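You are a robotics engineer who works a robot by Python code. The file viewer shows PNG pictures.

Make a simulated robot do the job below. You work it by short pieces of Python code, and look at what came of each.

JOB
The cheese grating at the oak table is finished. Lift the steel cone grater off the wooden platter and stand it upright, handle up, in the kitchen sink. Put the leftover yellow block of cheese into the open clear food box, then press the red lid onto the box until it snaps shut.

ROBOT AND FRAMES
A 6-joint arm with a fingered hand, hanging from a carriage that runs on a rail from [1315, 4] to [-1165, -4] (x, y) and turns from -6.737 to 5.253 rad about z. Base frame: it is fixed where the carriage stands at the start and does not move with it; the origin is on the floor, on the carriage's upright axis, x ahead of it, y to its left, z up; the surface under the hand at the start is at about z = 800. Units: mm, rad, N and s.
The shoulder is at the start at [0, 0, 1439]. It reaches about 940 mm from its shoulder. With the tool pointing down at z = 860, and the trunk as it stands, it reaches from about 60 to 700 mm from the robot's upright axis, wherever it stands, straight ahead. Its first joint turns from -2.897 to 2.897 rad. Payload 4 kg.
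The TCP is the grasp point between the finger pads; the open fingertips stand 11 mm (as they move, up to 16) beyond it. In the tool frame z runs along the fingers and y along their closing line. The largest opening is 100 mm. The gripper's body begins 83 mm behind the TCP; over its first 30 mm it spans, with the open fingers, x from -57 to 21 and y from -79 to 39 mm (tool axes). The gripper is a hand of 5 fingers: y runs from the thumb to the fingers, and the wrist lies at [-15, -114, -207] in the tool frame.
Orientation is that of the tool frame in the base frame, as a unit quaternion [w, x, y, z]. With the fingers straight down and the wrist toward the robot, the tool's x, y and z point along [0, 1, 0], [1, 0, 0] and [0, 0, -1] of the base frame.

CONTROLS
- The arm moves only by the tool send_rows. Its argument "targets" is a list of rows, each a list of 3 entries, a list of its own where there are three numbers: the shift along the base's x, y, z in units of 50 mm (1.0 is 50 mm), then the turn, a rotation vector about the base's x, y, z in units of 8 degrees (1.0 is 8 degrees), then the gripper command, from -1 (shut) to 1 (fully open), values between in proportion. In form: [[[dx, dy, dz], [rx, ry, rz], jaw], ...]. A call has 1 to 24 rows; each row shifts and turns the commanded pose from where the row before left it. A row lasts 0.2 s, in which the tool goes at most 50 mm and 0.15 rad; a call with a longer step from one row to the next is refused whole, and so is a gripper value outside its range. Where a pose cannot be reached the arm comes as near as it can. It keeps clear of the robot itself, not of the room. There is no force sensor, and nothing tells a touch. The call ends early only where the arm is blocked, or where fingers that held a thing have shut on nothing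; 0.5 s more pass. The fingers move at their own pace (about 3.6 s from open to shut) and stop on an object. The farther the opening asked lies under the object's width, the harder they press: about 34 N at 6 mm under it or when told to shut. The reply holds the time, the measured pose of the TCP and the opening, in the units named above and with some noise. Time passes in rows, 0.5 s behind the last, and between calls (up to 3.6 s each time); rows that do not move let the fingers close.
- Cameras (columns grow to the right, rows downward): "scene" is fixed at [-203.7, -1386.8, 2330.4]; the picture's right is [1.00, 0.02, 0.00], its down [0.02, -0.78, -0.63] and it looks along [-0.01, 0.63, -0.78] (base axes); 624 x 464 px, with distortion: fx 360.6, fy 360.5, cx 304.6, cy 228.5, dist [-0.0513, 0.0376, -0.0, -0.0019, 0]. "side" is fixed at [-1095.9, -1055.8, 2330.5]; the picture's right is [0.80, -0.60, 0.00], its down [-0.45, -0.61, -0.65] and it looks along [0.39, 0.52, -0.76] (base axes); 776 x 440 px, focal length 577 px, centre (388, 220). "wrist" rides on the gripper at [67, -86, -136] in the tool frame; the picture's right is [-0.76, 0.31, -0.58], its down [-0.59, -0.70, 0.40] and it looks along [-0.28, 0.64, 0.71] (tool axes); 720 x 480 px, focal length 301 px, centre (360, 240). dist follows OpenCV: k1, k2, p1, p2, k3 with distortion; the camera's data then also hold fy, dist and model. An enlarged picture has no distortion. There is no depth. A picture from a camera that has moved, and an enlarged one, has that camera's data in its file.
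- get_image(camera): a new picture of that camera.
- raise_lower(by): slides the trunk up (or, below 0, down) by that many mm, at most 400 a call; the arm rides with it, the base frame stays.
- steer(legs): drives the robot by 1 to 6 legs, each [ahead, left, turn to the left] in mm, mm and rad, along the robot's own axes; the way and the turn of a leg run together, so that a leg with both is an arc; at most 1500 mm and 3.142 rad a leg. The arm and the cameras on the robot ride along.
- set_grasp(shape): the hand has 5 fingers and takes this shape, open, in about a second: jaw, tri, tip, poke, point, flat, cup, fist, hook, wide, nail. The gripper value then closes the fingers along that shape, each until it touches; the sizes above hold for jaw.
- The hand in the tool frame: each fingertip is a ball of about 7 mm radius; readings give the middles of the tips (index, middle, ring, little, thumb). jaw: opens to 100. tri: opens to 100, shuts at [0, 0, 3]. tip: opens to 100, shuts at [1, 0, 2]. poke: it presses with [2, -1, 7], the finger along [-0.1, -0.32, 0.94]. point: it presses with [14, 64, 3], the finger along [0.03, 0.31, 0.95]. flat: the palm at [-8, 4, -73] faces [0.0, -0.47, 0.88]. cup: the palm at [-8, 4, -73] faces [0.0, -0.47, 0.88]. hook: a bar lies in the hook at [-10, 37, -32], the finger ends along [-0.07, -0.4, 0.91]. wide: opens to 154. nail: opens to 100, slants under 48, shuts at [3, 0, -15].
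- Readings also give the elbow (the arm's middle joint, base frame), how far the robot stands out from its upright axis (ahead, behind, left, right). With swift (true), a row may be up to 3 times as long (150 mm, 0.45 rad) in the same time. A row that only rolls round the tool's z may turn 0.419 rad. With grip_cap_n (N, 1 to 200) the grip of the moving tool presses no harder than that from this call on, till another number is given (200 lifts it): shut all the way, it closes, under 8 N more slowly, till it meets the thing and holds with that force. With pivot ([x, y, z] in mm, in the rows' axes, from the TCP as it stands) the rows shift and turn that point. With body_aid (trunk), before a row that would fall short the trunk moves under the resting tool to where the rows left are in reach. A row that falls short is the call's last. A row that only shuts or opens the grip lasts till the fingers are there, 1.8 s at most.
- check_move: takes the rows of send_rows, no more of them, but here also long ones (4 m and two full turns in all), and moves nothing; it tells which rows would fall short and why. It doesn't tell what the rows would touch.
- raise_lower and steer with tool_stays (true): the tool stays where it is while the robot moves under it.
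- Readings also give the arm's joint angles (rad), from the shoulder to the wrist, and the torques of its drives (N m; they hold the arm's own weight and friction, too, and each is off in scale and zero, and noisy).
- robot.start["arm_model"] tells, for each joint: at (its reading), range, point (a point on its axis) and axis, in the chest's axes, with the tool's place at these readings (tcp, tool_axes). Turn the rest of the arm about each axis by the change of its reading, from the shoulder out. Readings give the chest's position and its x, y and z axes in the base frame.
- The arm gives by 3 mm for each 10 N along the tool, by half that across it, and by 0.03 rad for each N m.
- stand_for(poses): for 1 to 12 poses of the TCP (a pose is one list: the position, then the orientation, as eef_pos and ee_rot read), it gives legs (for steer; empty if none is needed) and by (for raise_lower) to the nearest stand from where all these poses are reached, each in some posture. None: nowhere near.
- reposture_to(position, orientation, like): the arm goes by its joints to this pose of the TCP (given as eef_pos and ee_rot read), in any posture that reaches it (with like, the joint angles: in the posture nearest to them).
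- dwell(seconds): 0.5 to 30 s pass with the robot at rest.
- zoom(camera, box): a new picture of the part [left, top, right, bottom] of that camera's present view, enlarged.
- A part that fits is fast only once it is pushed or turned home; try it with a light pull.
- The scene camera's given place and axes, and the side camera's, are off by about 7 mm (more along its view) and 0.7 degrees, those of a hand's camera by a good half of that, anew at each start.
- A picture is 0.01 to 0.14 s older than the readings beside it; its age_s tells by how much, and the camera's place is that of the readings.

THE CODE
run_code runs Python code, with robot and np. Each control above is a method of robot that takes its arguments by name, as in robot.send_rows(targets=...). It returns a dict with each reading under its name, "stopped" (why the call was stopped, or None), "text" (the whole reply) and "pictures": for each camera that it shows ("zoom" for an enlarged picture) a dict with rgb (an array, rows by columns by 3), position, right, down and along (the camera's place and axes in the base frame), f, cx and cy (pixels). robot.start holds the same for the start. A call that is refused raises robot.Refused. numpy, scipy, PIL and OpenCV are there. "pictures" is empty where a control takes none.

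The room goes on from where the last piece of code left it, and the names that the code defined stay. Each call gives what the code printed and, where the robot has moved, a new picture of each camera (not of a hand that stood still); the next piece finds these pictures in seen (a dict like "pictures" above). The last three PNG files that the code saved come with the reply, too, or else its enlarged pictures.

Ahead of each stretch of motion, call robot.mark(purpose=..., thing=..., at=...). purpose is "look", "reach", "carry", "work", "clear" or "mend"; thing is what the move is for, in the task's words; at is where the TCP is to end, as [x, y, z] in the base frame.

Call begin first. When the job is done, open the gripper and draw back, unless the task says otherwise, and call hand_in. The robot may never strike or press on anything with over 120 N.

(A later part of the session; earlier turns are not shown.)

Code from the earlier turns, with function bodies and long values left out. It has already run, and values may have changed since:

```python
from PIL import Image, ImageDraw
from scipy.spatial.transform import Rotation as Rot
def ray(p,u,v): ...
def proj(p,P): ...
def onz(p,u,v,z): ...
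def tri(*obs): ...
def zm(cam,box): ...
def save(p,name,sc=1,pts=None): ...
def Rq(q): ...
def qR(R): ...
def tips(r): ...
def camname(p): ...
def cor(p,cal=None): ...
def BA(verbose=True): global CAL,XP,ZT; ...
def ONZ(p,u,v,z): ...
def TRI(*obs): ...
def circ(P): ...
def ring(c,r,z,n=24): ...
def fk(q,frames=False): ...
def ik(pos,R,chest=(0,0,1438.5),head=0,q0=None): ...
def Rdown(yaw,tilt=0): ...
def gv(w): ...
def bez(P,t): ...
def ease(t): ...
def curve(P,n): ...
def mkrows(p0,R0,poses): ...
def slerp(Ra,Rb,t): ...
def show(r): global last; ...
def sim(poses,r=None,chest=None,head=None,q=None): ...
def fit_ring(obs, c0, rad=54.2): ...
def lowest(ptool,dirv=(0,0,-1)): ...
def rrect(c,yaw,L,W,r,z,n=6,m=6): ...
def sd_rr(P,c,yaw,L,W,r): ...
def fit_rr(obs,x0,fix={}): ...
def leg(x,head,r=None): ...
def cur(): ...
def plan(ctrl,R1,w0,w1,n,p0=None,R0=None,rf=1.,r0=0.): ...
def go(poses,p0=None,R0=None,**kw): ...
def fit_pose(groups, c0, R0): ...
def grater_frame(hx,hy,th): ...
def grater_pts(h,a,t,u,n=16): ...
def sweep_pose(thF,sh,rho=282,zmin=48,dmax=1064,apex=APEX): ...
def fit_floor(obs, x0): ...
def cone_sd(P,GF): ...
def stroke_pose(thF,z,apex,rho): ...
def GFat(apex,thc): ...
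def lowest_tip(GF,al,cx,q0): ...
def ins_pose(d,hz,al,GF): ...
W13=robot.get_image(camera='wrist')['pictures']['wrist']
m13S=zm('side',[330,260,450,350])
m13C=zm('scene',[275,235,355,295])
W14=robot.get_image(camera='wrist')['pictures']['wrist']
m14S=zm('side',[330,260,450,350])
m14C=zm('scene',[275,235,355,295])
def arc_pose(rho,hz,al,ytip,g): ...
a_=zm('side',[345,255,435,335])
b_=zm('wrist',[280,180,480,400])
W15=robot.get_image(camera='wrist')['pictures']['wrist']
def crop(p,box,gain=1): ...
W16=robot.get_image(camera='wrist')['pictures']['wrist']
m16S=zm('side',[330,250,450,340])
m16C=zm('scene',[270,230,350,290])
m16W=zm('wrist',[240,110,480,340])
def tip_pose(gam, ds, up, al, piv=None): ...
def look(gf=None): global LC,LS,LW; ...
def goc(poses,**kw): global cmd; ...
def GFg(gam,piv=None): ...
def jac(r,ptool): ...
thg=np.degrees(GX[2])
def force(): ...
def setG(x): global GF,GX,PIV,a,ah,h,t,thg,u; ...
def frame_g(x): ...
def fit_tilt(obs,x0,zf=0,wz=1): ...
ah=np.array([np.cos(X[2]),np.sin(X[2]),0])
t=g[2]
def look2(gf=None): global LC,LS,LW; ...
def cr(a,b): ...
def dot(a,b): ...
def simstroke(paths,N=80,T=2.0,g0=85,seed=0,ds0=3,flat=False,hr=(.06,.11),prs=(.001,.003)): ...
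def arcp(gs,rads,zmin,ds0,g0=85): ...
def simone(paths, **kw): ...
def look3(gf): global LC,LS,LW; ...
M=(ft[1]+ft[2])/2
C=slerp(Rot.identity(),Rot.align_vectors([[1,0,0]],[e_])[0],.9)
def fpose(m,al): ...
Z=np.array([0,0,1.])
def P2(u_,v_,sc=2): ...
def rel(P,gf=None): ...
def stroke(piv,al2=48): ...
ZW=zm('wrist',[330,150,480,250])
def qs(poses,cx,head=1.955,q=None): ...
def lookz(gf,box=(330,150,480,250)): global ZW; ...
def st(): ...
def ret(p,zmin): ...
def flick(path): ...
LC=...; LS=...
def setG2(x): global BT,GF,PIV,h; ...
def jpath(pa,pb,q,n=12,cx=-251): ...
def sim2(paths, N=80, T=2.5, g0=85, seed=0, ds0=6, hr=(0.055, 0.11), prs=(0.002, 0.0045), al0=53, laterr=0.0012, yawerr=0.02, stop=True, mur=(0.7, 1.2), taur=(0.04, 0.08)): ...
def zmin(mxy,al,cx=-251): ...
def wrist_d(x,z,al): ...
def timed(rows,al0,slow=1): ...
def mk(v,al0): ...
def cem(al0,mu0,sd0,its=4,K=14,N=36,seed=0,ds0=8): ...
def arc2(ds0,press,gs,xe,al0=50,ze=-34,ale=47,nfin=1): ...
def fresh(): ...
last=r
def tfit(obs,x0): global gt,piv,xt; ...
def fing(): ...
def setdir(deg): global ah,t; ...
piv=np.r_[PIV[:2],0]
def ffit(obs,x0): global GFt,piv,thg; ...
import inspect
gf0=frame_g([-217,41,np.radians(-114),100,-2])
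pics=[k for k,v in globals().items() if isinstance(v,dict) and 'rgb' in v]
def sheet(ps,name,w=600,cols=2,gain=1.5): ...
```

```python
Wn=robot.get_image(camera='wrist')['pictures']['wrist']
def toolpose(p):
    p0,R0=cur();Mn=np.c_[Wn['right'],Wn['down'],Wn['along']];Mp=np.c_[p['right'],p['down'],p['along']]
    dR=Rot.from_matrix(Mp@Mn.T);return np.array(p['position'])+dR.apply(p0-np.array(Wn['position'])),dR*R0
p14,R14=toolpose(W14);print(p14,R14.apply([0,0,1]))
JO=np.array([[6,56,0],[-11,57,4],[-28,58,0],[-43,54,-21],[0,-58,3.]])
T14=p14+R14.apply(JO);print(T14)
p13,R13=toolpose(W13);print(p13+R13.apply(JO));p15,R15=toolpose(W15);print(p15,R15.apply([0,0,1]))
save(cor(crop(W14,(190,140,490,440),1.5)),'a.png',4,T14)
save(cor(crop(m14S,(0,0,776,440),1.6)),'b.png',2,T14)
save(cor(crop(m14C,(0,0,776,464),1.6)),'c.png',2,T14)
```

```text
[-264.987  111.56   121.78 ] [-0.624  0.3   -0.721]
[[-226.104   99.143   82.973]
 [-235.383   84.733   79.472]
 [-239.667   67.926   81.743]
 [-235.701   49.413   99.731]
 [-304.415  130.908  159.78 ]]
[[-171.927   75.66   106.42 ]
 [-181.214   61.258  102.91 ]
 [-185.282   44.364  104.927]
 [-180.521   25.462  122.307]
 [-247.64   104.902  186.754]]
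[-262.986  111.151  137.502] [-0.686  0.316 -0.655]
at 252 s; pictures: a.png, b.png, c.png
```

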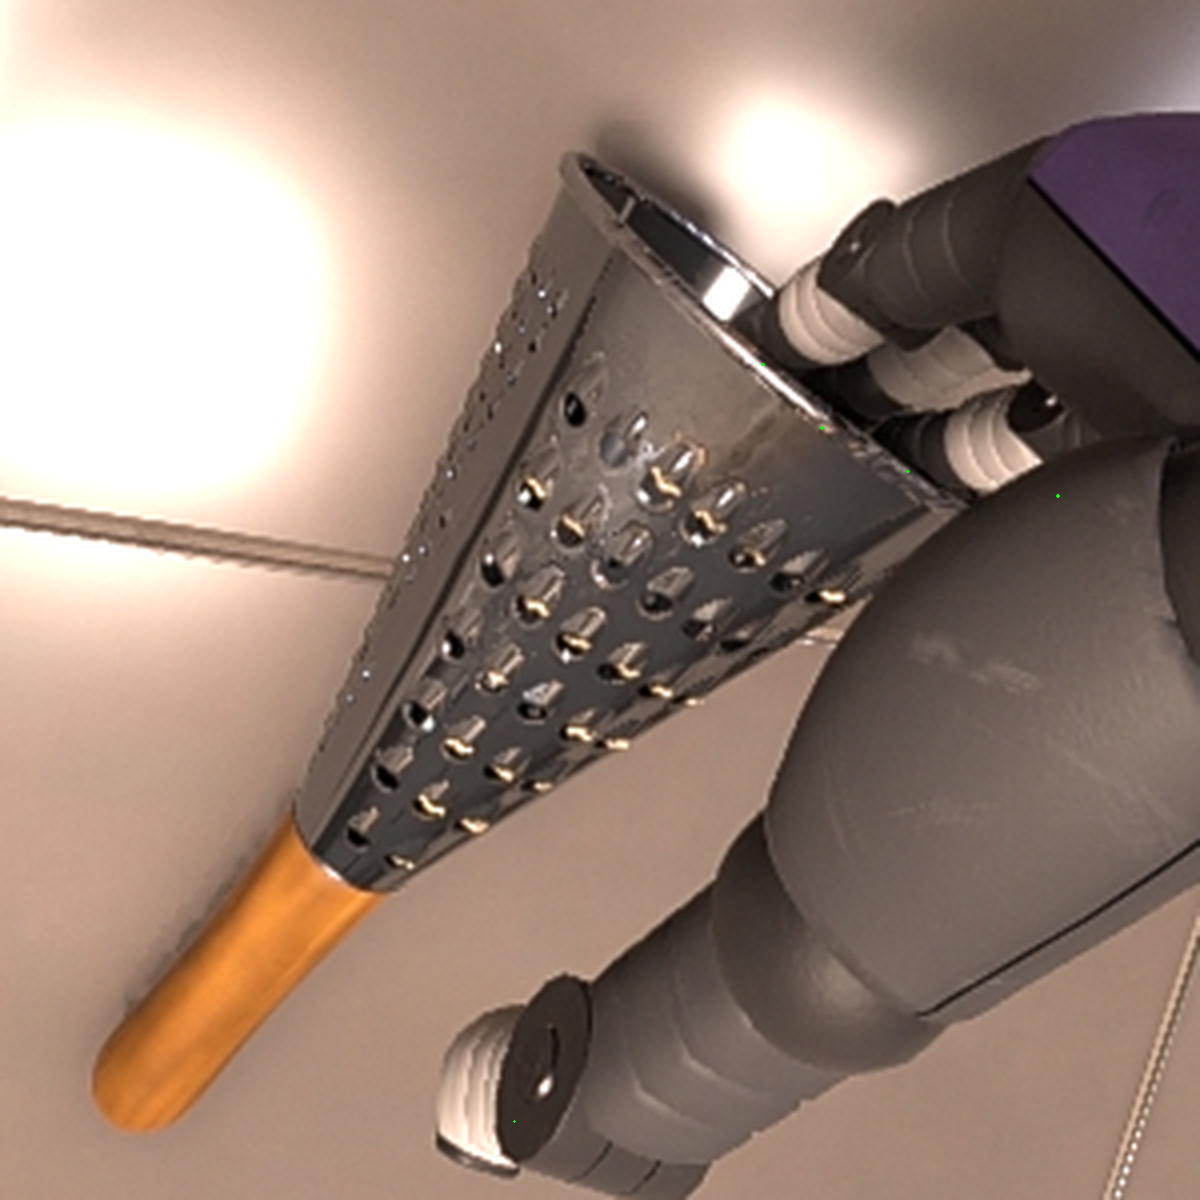

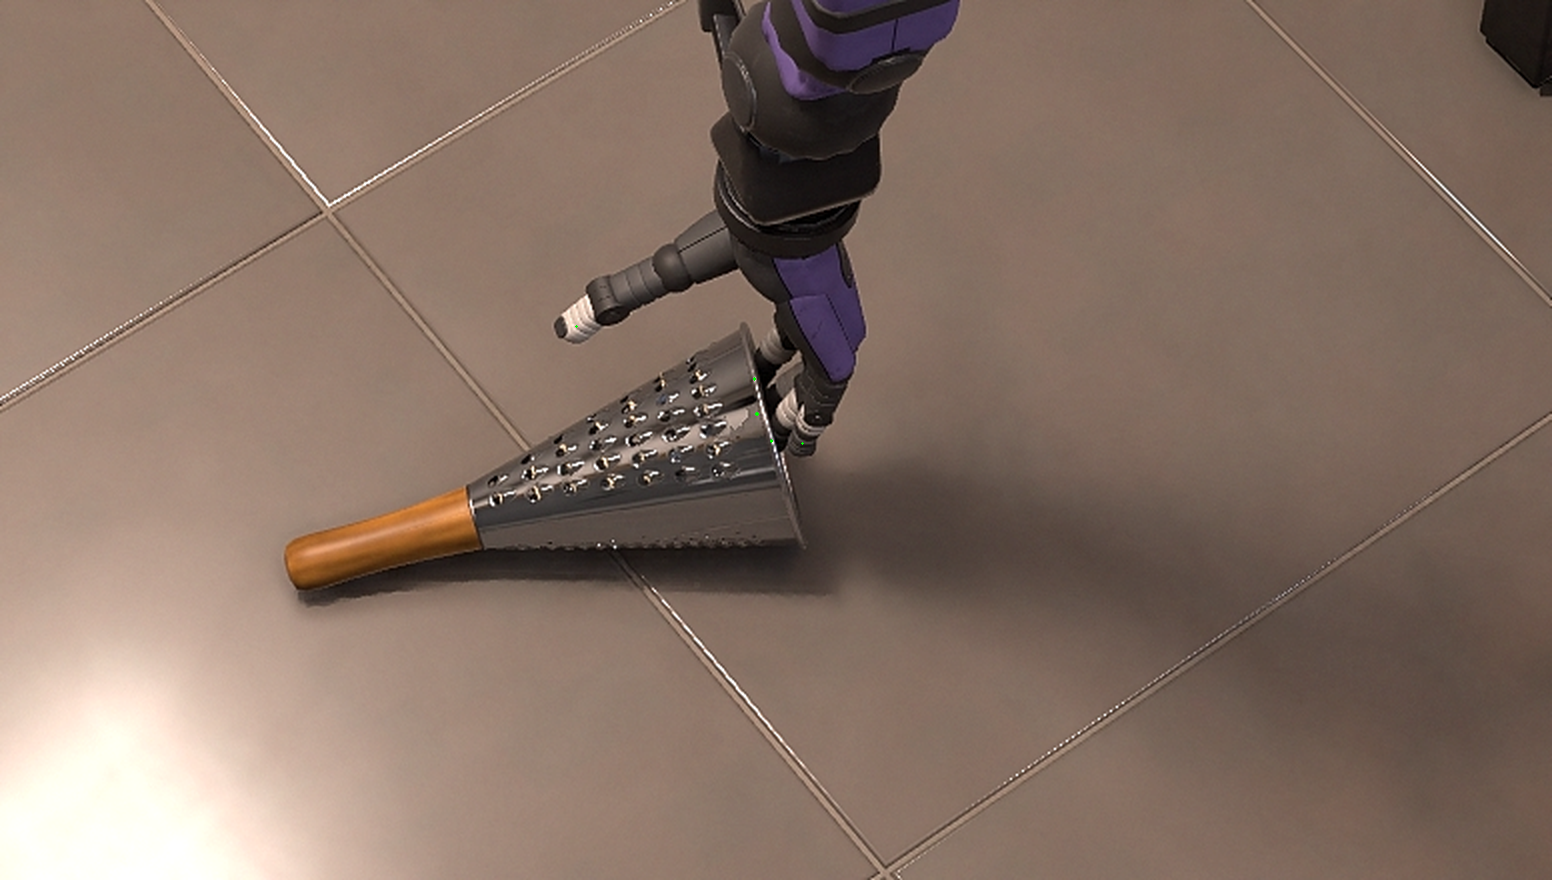

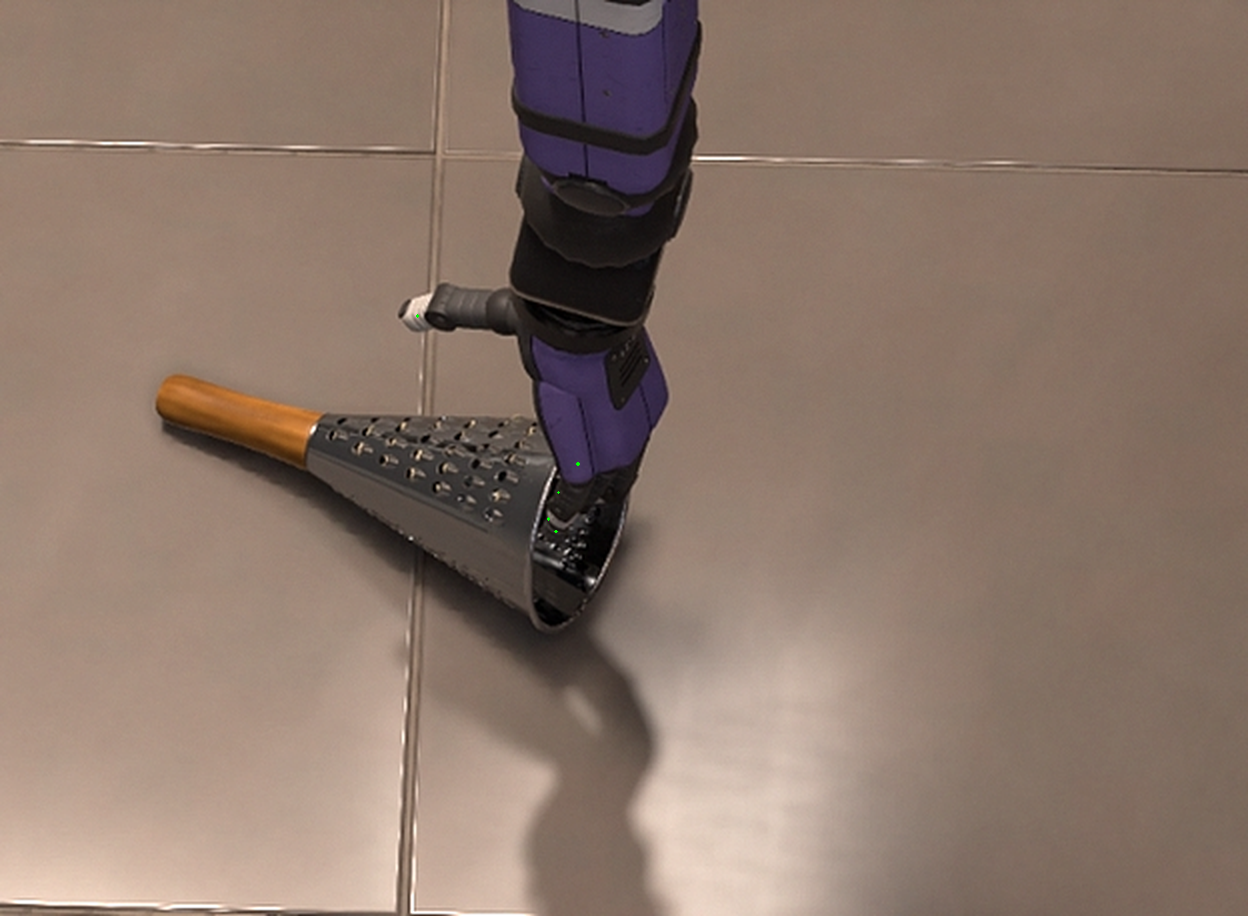

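```python
w4=lambda u,v:((u+.5)/4-.5+190,(v+.5)/4-.5+140)
obs=[(W14,'rim',*w4(*q)) for q in [(571,160),(590,200),(660,272),(740,350),(810,408),(880,458),(950,500),(650,195),(720,245),(765,285)]]
obs+=[(W14,'collar',*w4(345,853)),(W14,'end',*w4(137,1092))]
obs+=[(m14S,'rim',*P2(*q)) for q in [(744,326),(753,380),(768,440),(785,495),(803,543)]]+[(m14S,'end',*P2(296,565)),(m14S,'collar',*P2(476,517))]
obs+=[(m14C,'rim',*P2(*q)) for q in [(552,470),(535,520),(530,580),(540,622),(555,629),(590,600),(615,555),(626,510)]]+[(m14C,'end',*P2(168,397)),(m14C,'collar',*P2(322,442))]
x14,e_=fit_tilt(obs,[-225,80,np.radians(-25),100,-2],zf=-2);print(x14,np.degrees(x14[2]),e_)
g14=frame_g(x14);print(rel(T14,g14))
save(cor(crop(W14,(190,140,490,440),1.5)),'a.png',3,np.r_[T14,grater_pts(*g14,n=32)])
save(cor(crop(m13S,(0,0,776,440),1.6)),'b.png',2,np.r_[T14,grater_pts(*g14,n=32)])
```

```text
[-215.831   81.385   -0.437   99.843   -1.709] -25.048507554439194 1.9
[[  2.4  11.7  30.8]
 [  5.3  -5.2  27.8]
 [  1.7 -22.3  29.5]
 [-12.6 -37.4  45.2]
 [ 72.4   7.4 120.9]]
at 252 s; pictures: a.png, b.png
```

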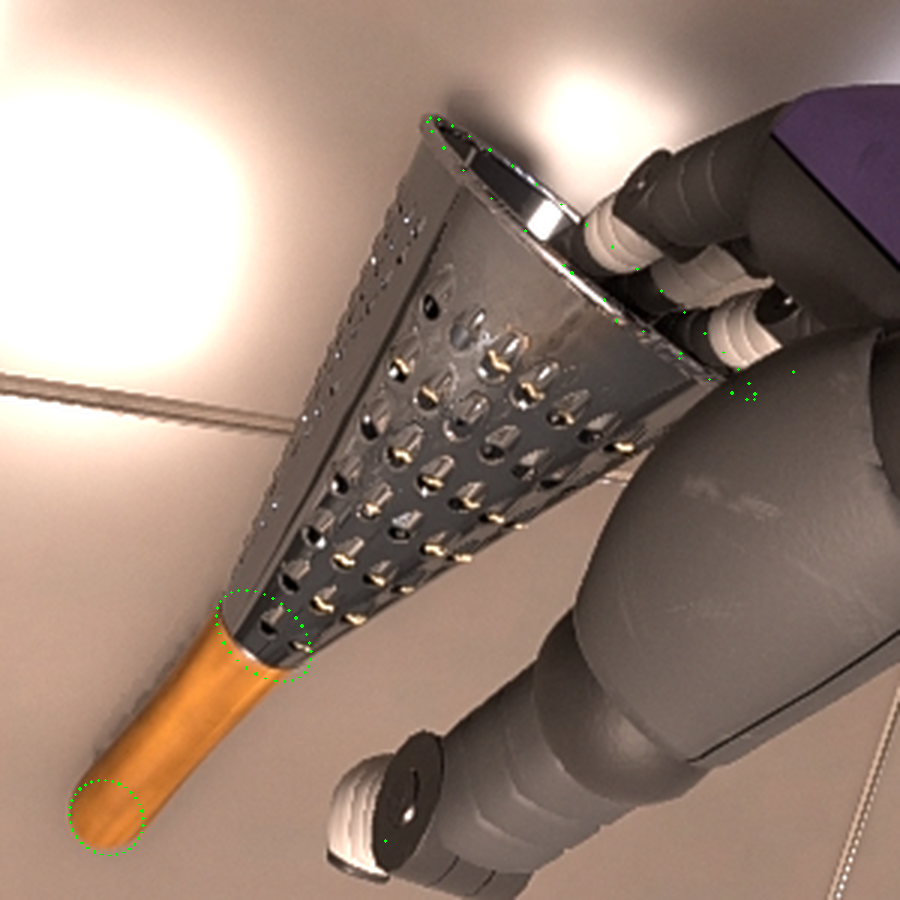

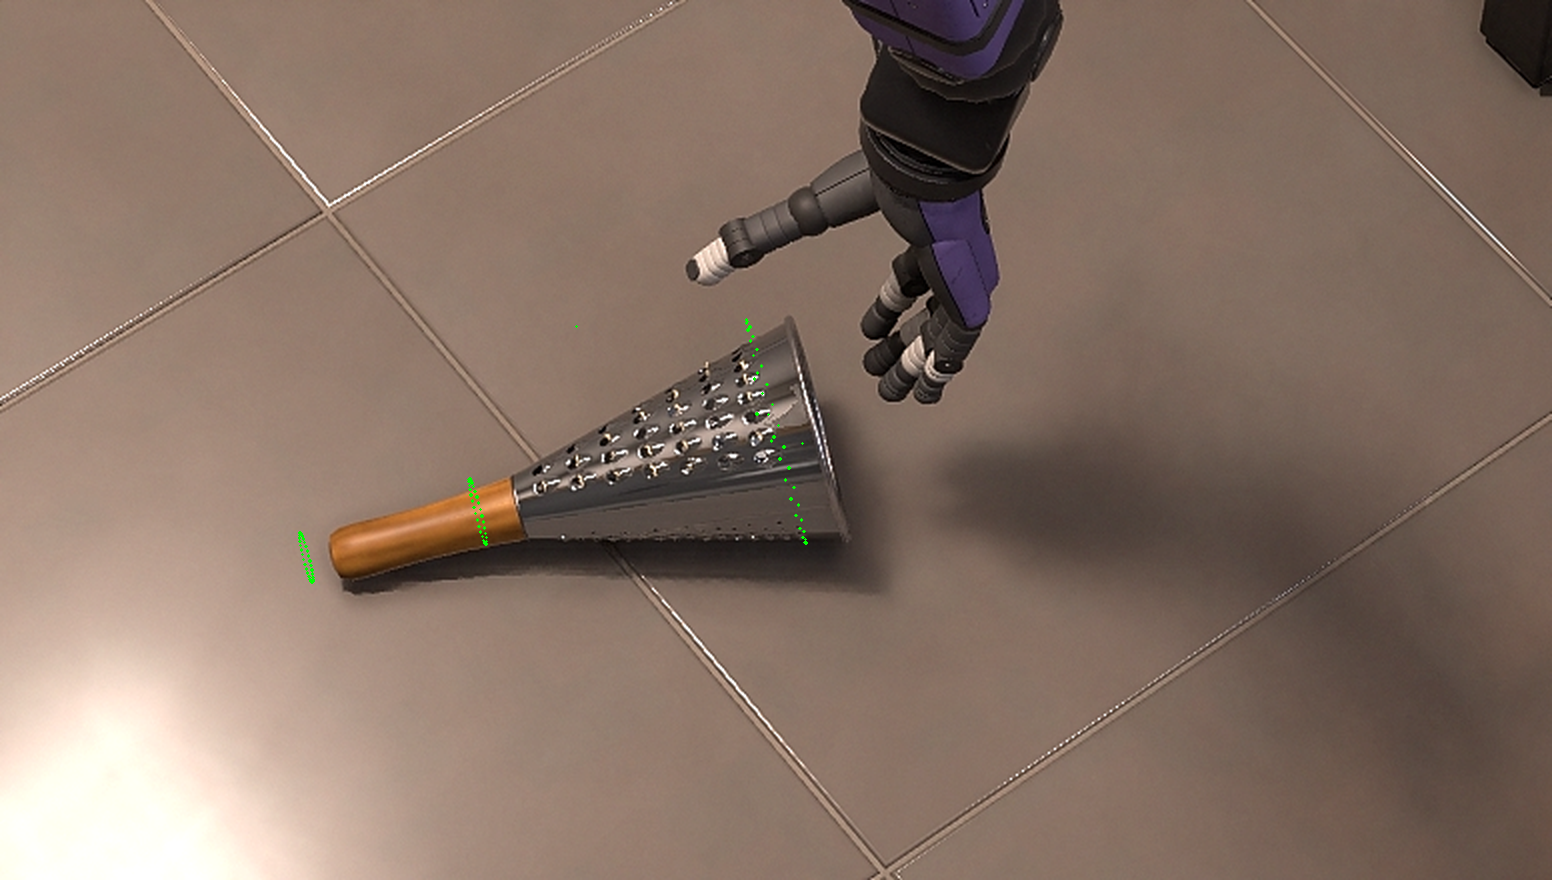

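```python
obs=[(ZW,'rim',*P2(*q)) for q in [(236,412),(300,412),(400,442),(520,487),(640,536),(790,609),(900,668),(1000,723),(290,478),(400,552),(520,627),(700,716),(900,809),(1050,868),(1150,899),(1205,902)]]
obs+=[(LS,'rim',*P2(*q)) for q in [(668,597),(700,525),(750,490),(850,474),(920,498),(942,548),(905,622),(830,663),(770,670),(700,653)]]
obs+=[(LC,'rim',*P2(*q)) for q in [(446,535),(470,487),(530,477),(600,495),(675,555),(707,630),(680,683),(620,693),(540,668),(470,603)]]+[(LC,'end',*P2(820,194)),(LC,'collar',*P2(736,325))]
ffit(obs,[-217,41,np.radians(-114)]);fing();print(rel(tips(last),GFt))
```

```text
[-215.504   41.865   -1.989   99.952   -3.905] -113.95617260867118 1.9
[-25.6  -7.2 118.7]
[-24.8   8.7 119.4]
cmd M [-25.9  -3.  118. ]
[[   9.8  -24.4   75.7]
 [   4.3   -7.2   69.7]
 [   3.4    8.7   70.2]
 [   8.3   32.2   89.2]
 [-123.   -28.3  179.4]]
at 252 s; pictures: none, as the robot has not moved
```

```python
def rowsP(L,al=50): return [fpose(piv+ah*r_[0]+t*r_[1]+Z*r_[2],r_[3] if len(r_)>3 else al) for r_ in L]
L1=[(-22,-3.2,111.5),(-21.2,-3.3,107),(-18,-3.5,104.3),(-12,-3.6,103.8),(-6,-3.6,103.8),(-1,-3.7,103.8),(3,-3.7,103.6)]
PS=rowsP(L1);Q,E=qs(PS,-250.9);print(Q.round(2),E)
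Q2,E2=qs(rowsP([(51,-3.5,98.8),(48,-3.5,92),(42,-3.5,85),(35,-3.5,79),(27,-3.5,75),(18,-3.5,73),(18,-3.5,73,46)]),-250.9);print(Q2.round(2),E2)
robot.mark(purpose='mend',thing='steel cone grater',at=PS[-1][0].tolist())
r=goc(PS);fing()
lookz(frame_g([*piv[:2],np.radians(thg),84,-2]))
```

```text
[[ 1.29 -0.24  0.    0.82 -0.06 -0.85 -0.27]
 [ 1.29 -0.22  0.    0.78 -0.06 -0.82 -0.27]
 [ 1.3  -0.21  0.    0.76 -0.05 -0.81 -0.28]
 [ 1.33 -0.22  0.    0.76 -0.04 -0.8  -0.31]
 [ 1.35 -0.23  0.    0.77 -0.03 -0.8  -0.34]
 [ 1.38 -0.24  0.    0.77 -0.03 -0.79 -0.37]
 [ 1.4  -0.25  0.    0.77 -0.02 -0.79 -0.4 ]] [0. 0. 0. 0. 0. 0. 0.]
[[ 1.79 -0.28  0.    0.75  0.12 -0.71 -0.87]
 [ 1.76 -0.25  0.    0.67  0.1  -0.67 -0.83]
 [ 1.7  -0.2   0.    0.57  0.08 -0.63 -0.75]
 [ 1.63 -0.13  0.    0.45  0.06 -0.58 -0.67]
 [ 1.56 -0.05  0.    0.3   0.03 -0.5  -0.58]
 [ 1.49 -0.01  0.    0.21  0.01 -0.47 -0.51]
 [ 1.72 -0.03  0.    0.21  0.02 -0.4  -0.74]] [0.  0.  0.  0.  0.  1.8 0.5]
{'stopped': None, 'time_s': 253.6, 'eef_pos': [-262.3, 1.2, 162.0], 'ee_rot': [-0.17, 0.251, 0.878, -0.371], 'grip_width': 153.0, 'fingertips': [[6.1, 83.6, -20.0], [-11.2, 84.1, -14.8], [-26.8, 85.8, -19.9], [-47.1, 76.3, -42.6], [0.5, -84.8, -14.2]], 'joint angles': [1.429, -0.279, 0.0, 0.838, -0.028, -0.778, -0.433], 'joint torques': [-1.74, -6.41, -0.35, -2.6, 0.79, -0.88, 0.06], 'elbow': [-309.0, -33.7, 680.7], 'robot x, y, heading': [-249.2, -1.2, 1.955], 'chest position': [-249.6, -0.1, 1048.4]}
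[ -9.1  -8.4 108.7]
[-11.    7.9 109.1]
cmd M [  3.   -3.7 103.6]
at 254 s; pictures: scene, wrist, side, a.png, b.png, c.png
```

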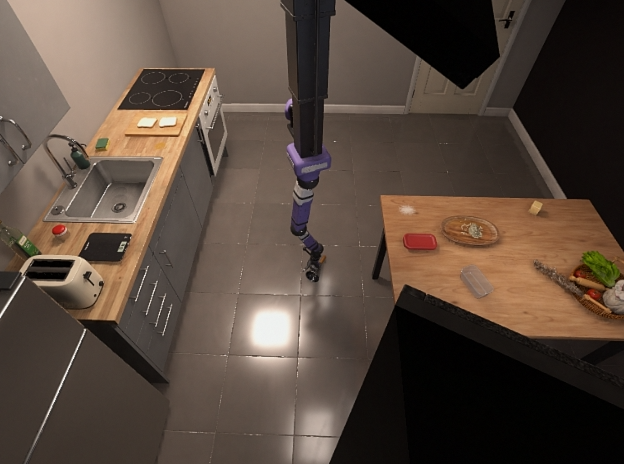

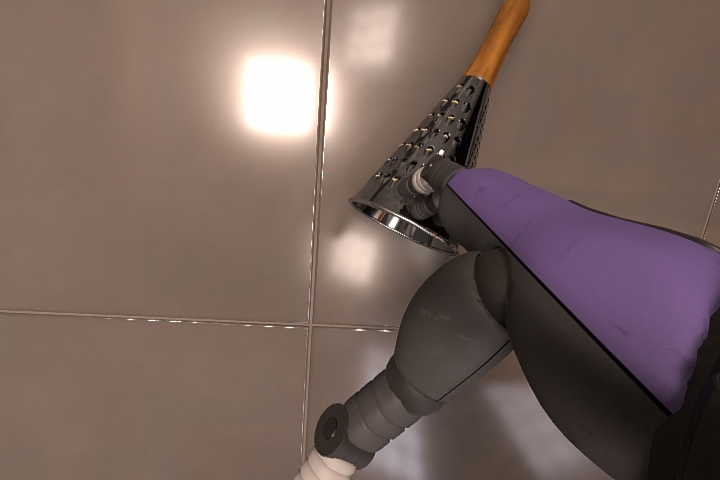

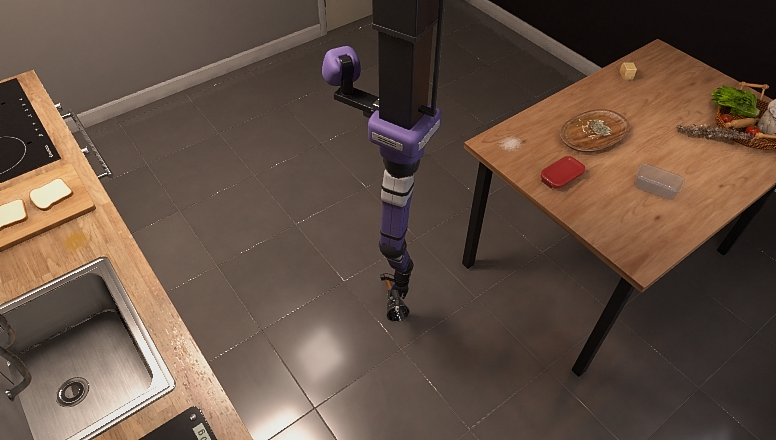

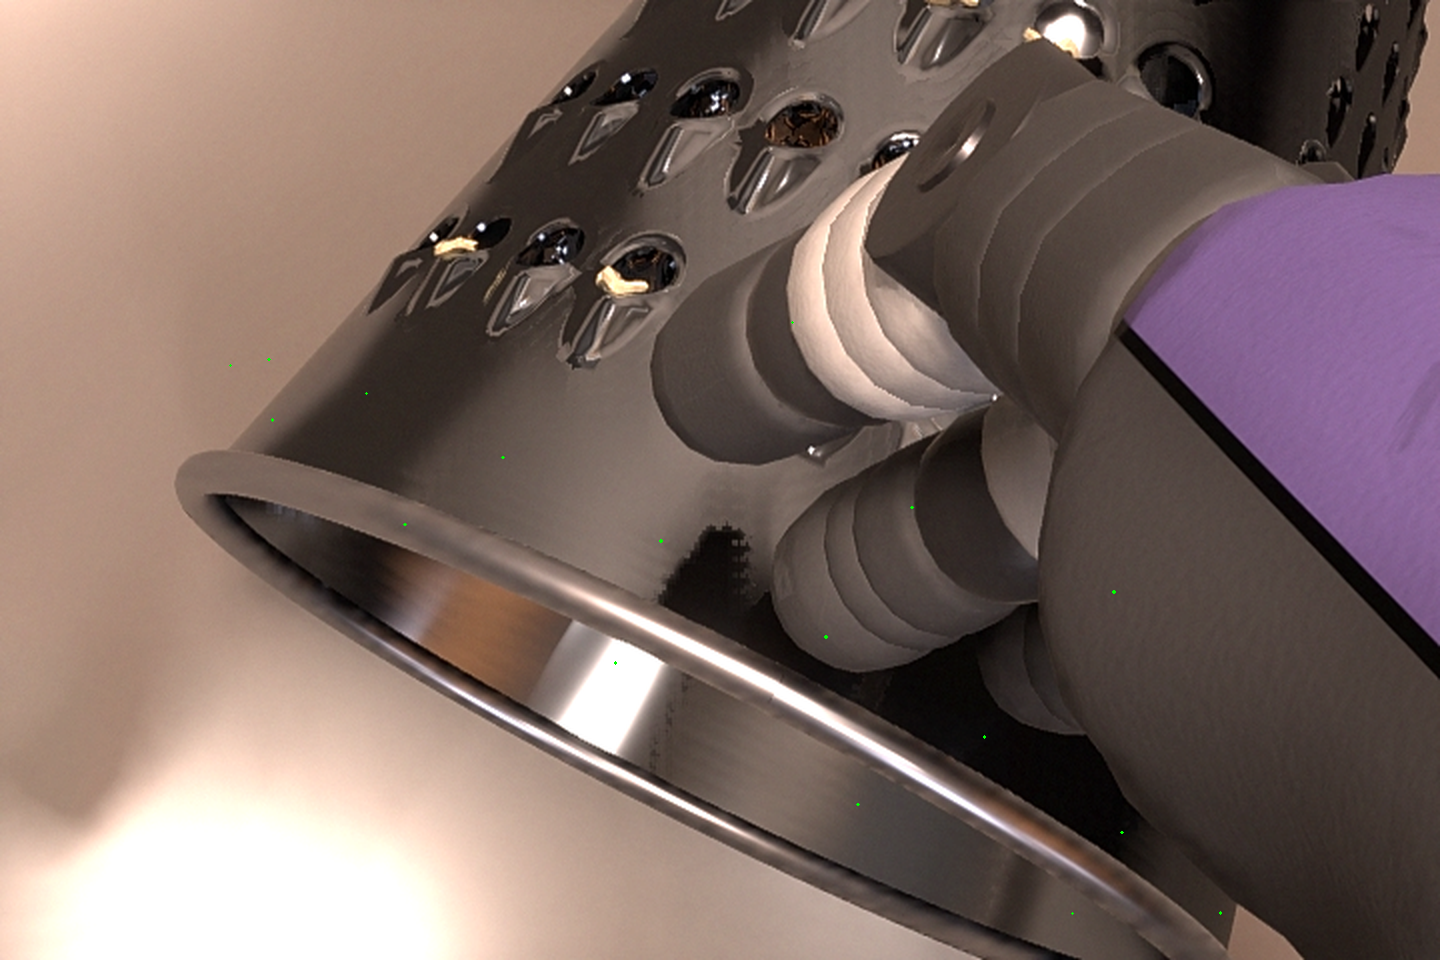

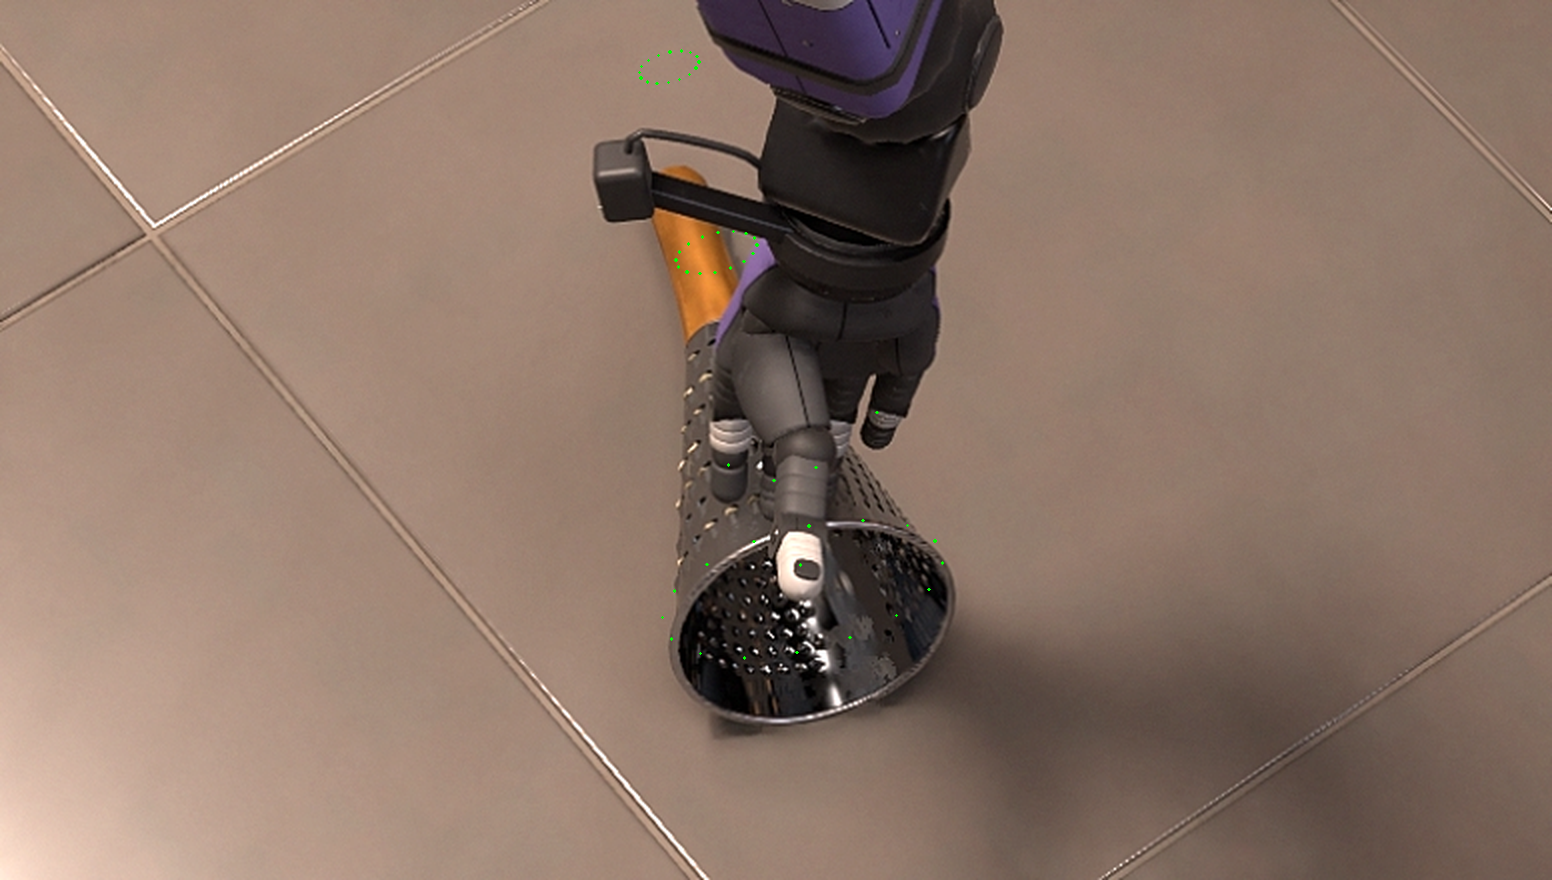

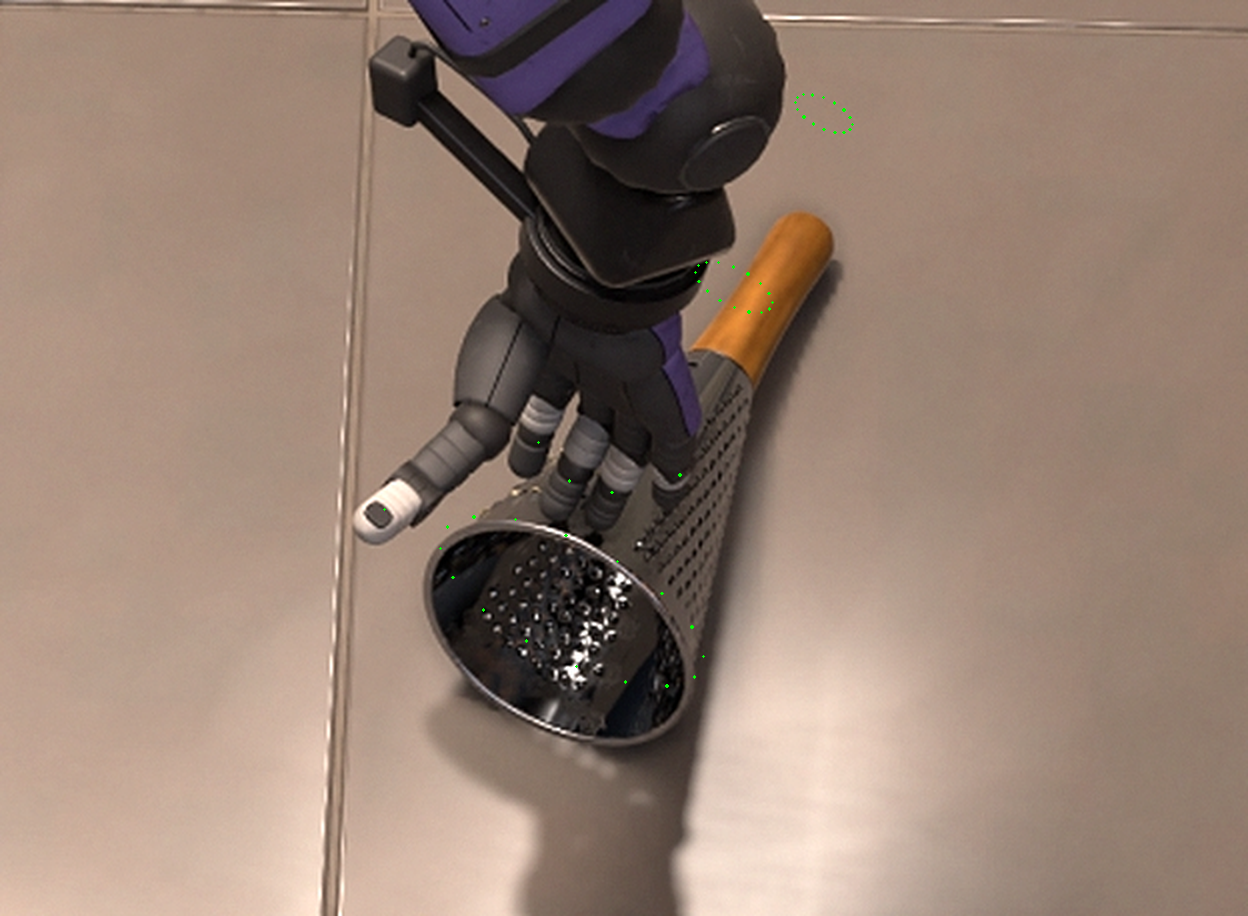

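```python
PS=rowsP([(3.5,-3.7,110),(9,-3.5,122),(20,-3,134)])
robot.mark(purpose='mend',thing='steel cone grater',at=PS[-1][0].tolist())
r=goc(PS);fing()
r=robot.set_grasp(shape='flat');show(r);fing()
lookz(frame_g([*(piv+26*ah)[:2],np.radians(thg),100,-2]))
```

```text
{'stopped': None, 'time_s': 255.4, 'eef_pos': [-275.4, -22.6, 189.3], 'ee_rot': [-0.18, 0.251, 0.867, -0.391], 'grip_width': 153.6, 'fingertips': [[6.1, 83.6, -20.0], [-11.6, 84.7, -17.0], [-28.2, 84.4, -20.6], [-47.1, 76.3, -42.6], [0.5, -84.8, -14.2]], 'joint angles': [1.504, -0.382, 0.0, 1.037, 0.024, -0.92, -0.536], 'joint torques': [-2.65, -3.93, -0.53, 2.02, -0.07, -0.44, 0.05], 'elbow': [-344.4, -45.4, 691.1], 'robot x, y, heading': [-249.1, -1.2, 1.955], 'chest position': [-251.1, -2.3, 1046.2]}
[ 18.8 -10.2 133.6]
[ 19.6   6.8 134.1]
cmd M [ 20.  -3. 134.]
{'stopped': None, 'time_s': 256.3, 'eef_pos': [-274.1, -22.7, 190.2], 'ee_rot': [-0.18, 0.251, 0.867, -0.392], 'grip_width': 0.0, 'fingertips': [[11.4, 92.2, -25.5], [-9.7, 98.7, -20.2], [-32.0, 92.4, -25.0], [-54.0, 71.7, -37.7], [52.8, 49.4, -43.2]], 'joint angles': [1.503, -0.382, 0.0, 1.037, 0.026, -0.92, -0.534], 'joint torques': [-1.49, -3.77, -0.36, 2.31, -0.14, -0.31, -0.08], 'elbow': [-344.4, -45.4, 691.1], 'robot x, y, heading': [-249.2, -1.2, 1.955], 'chest position': [-251.3, -2.4, 1046.2]}
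[  6.8  -9.5 125.8]
[ 11.6  13.  131.1]
cmd M [ 20.  -3. 134.]
at 256 s; pictures: scene, wrist, side, a.png, b.png, c.png
```

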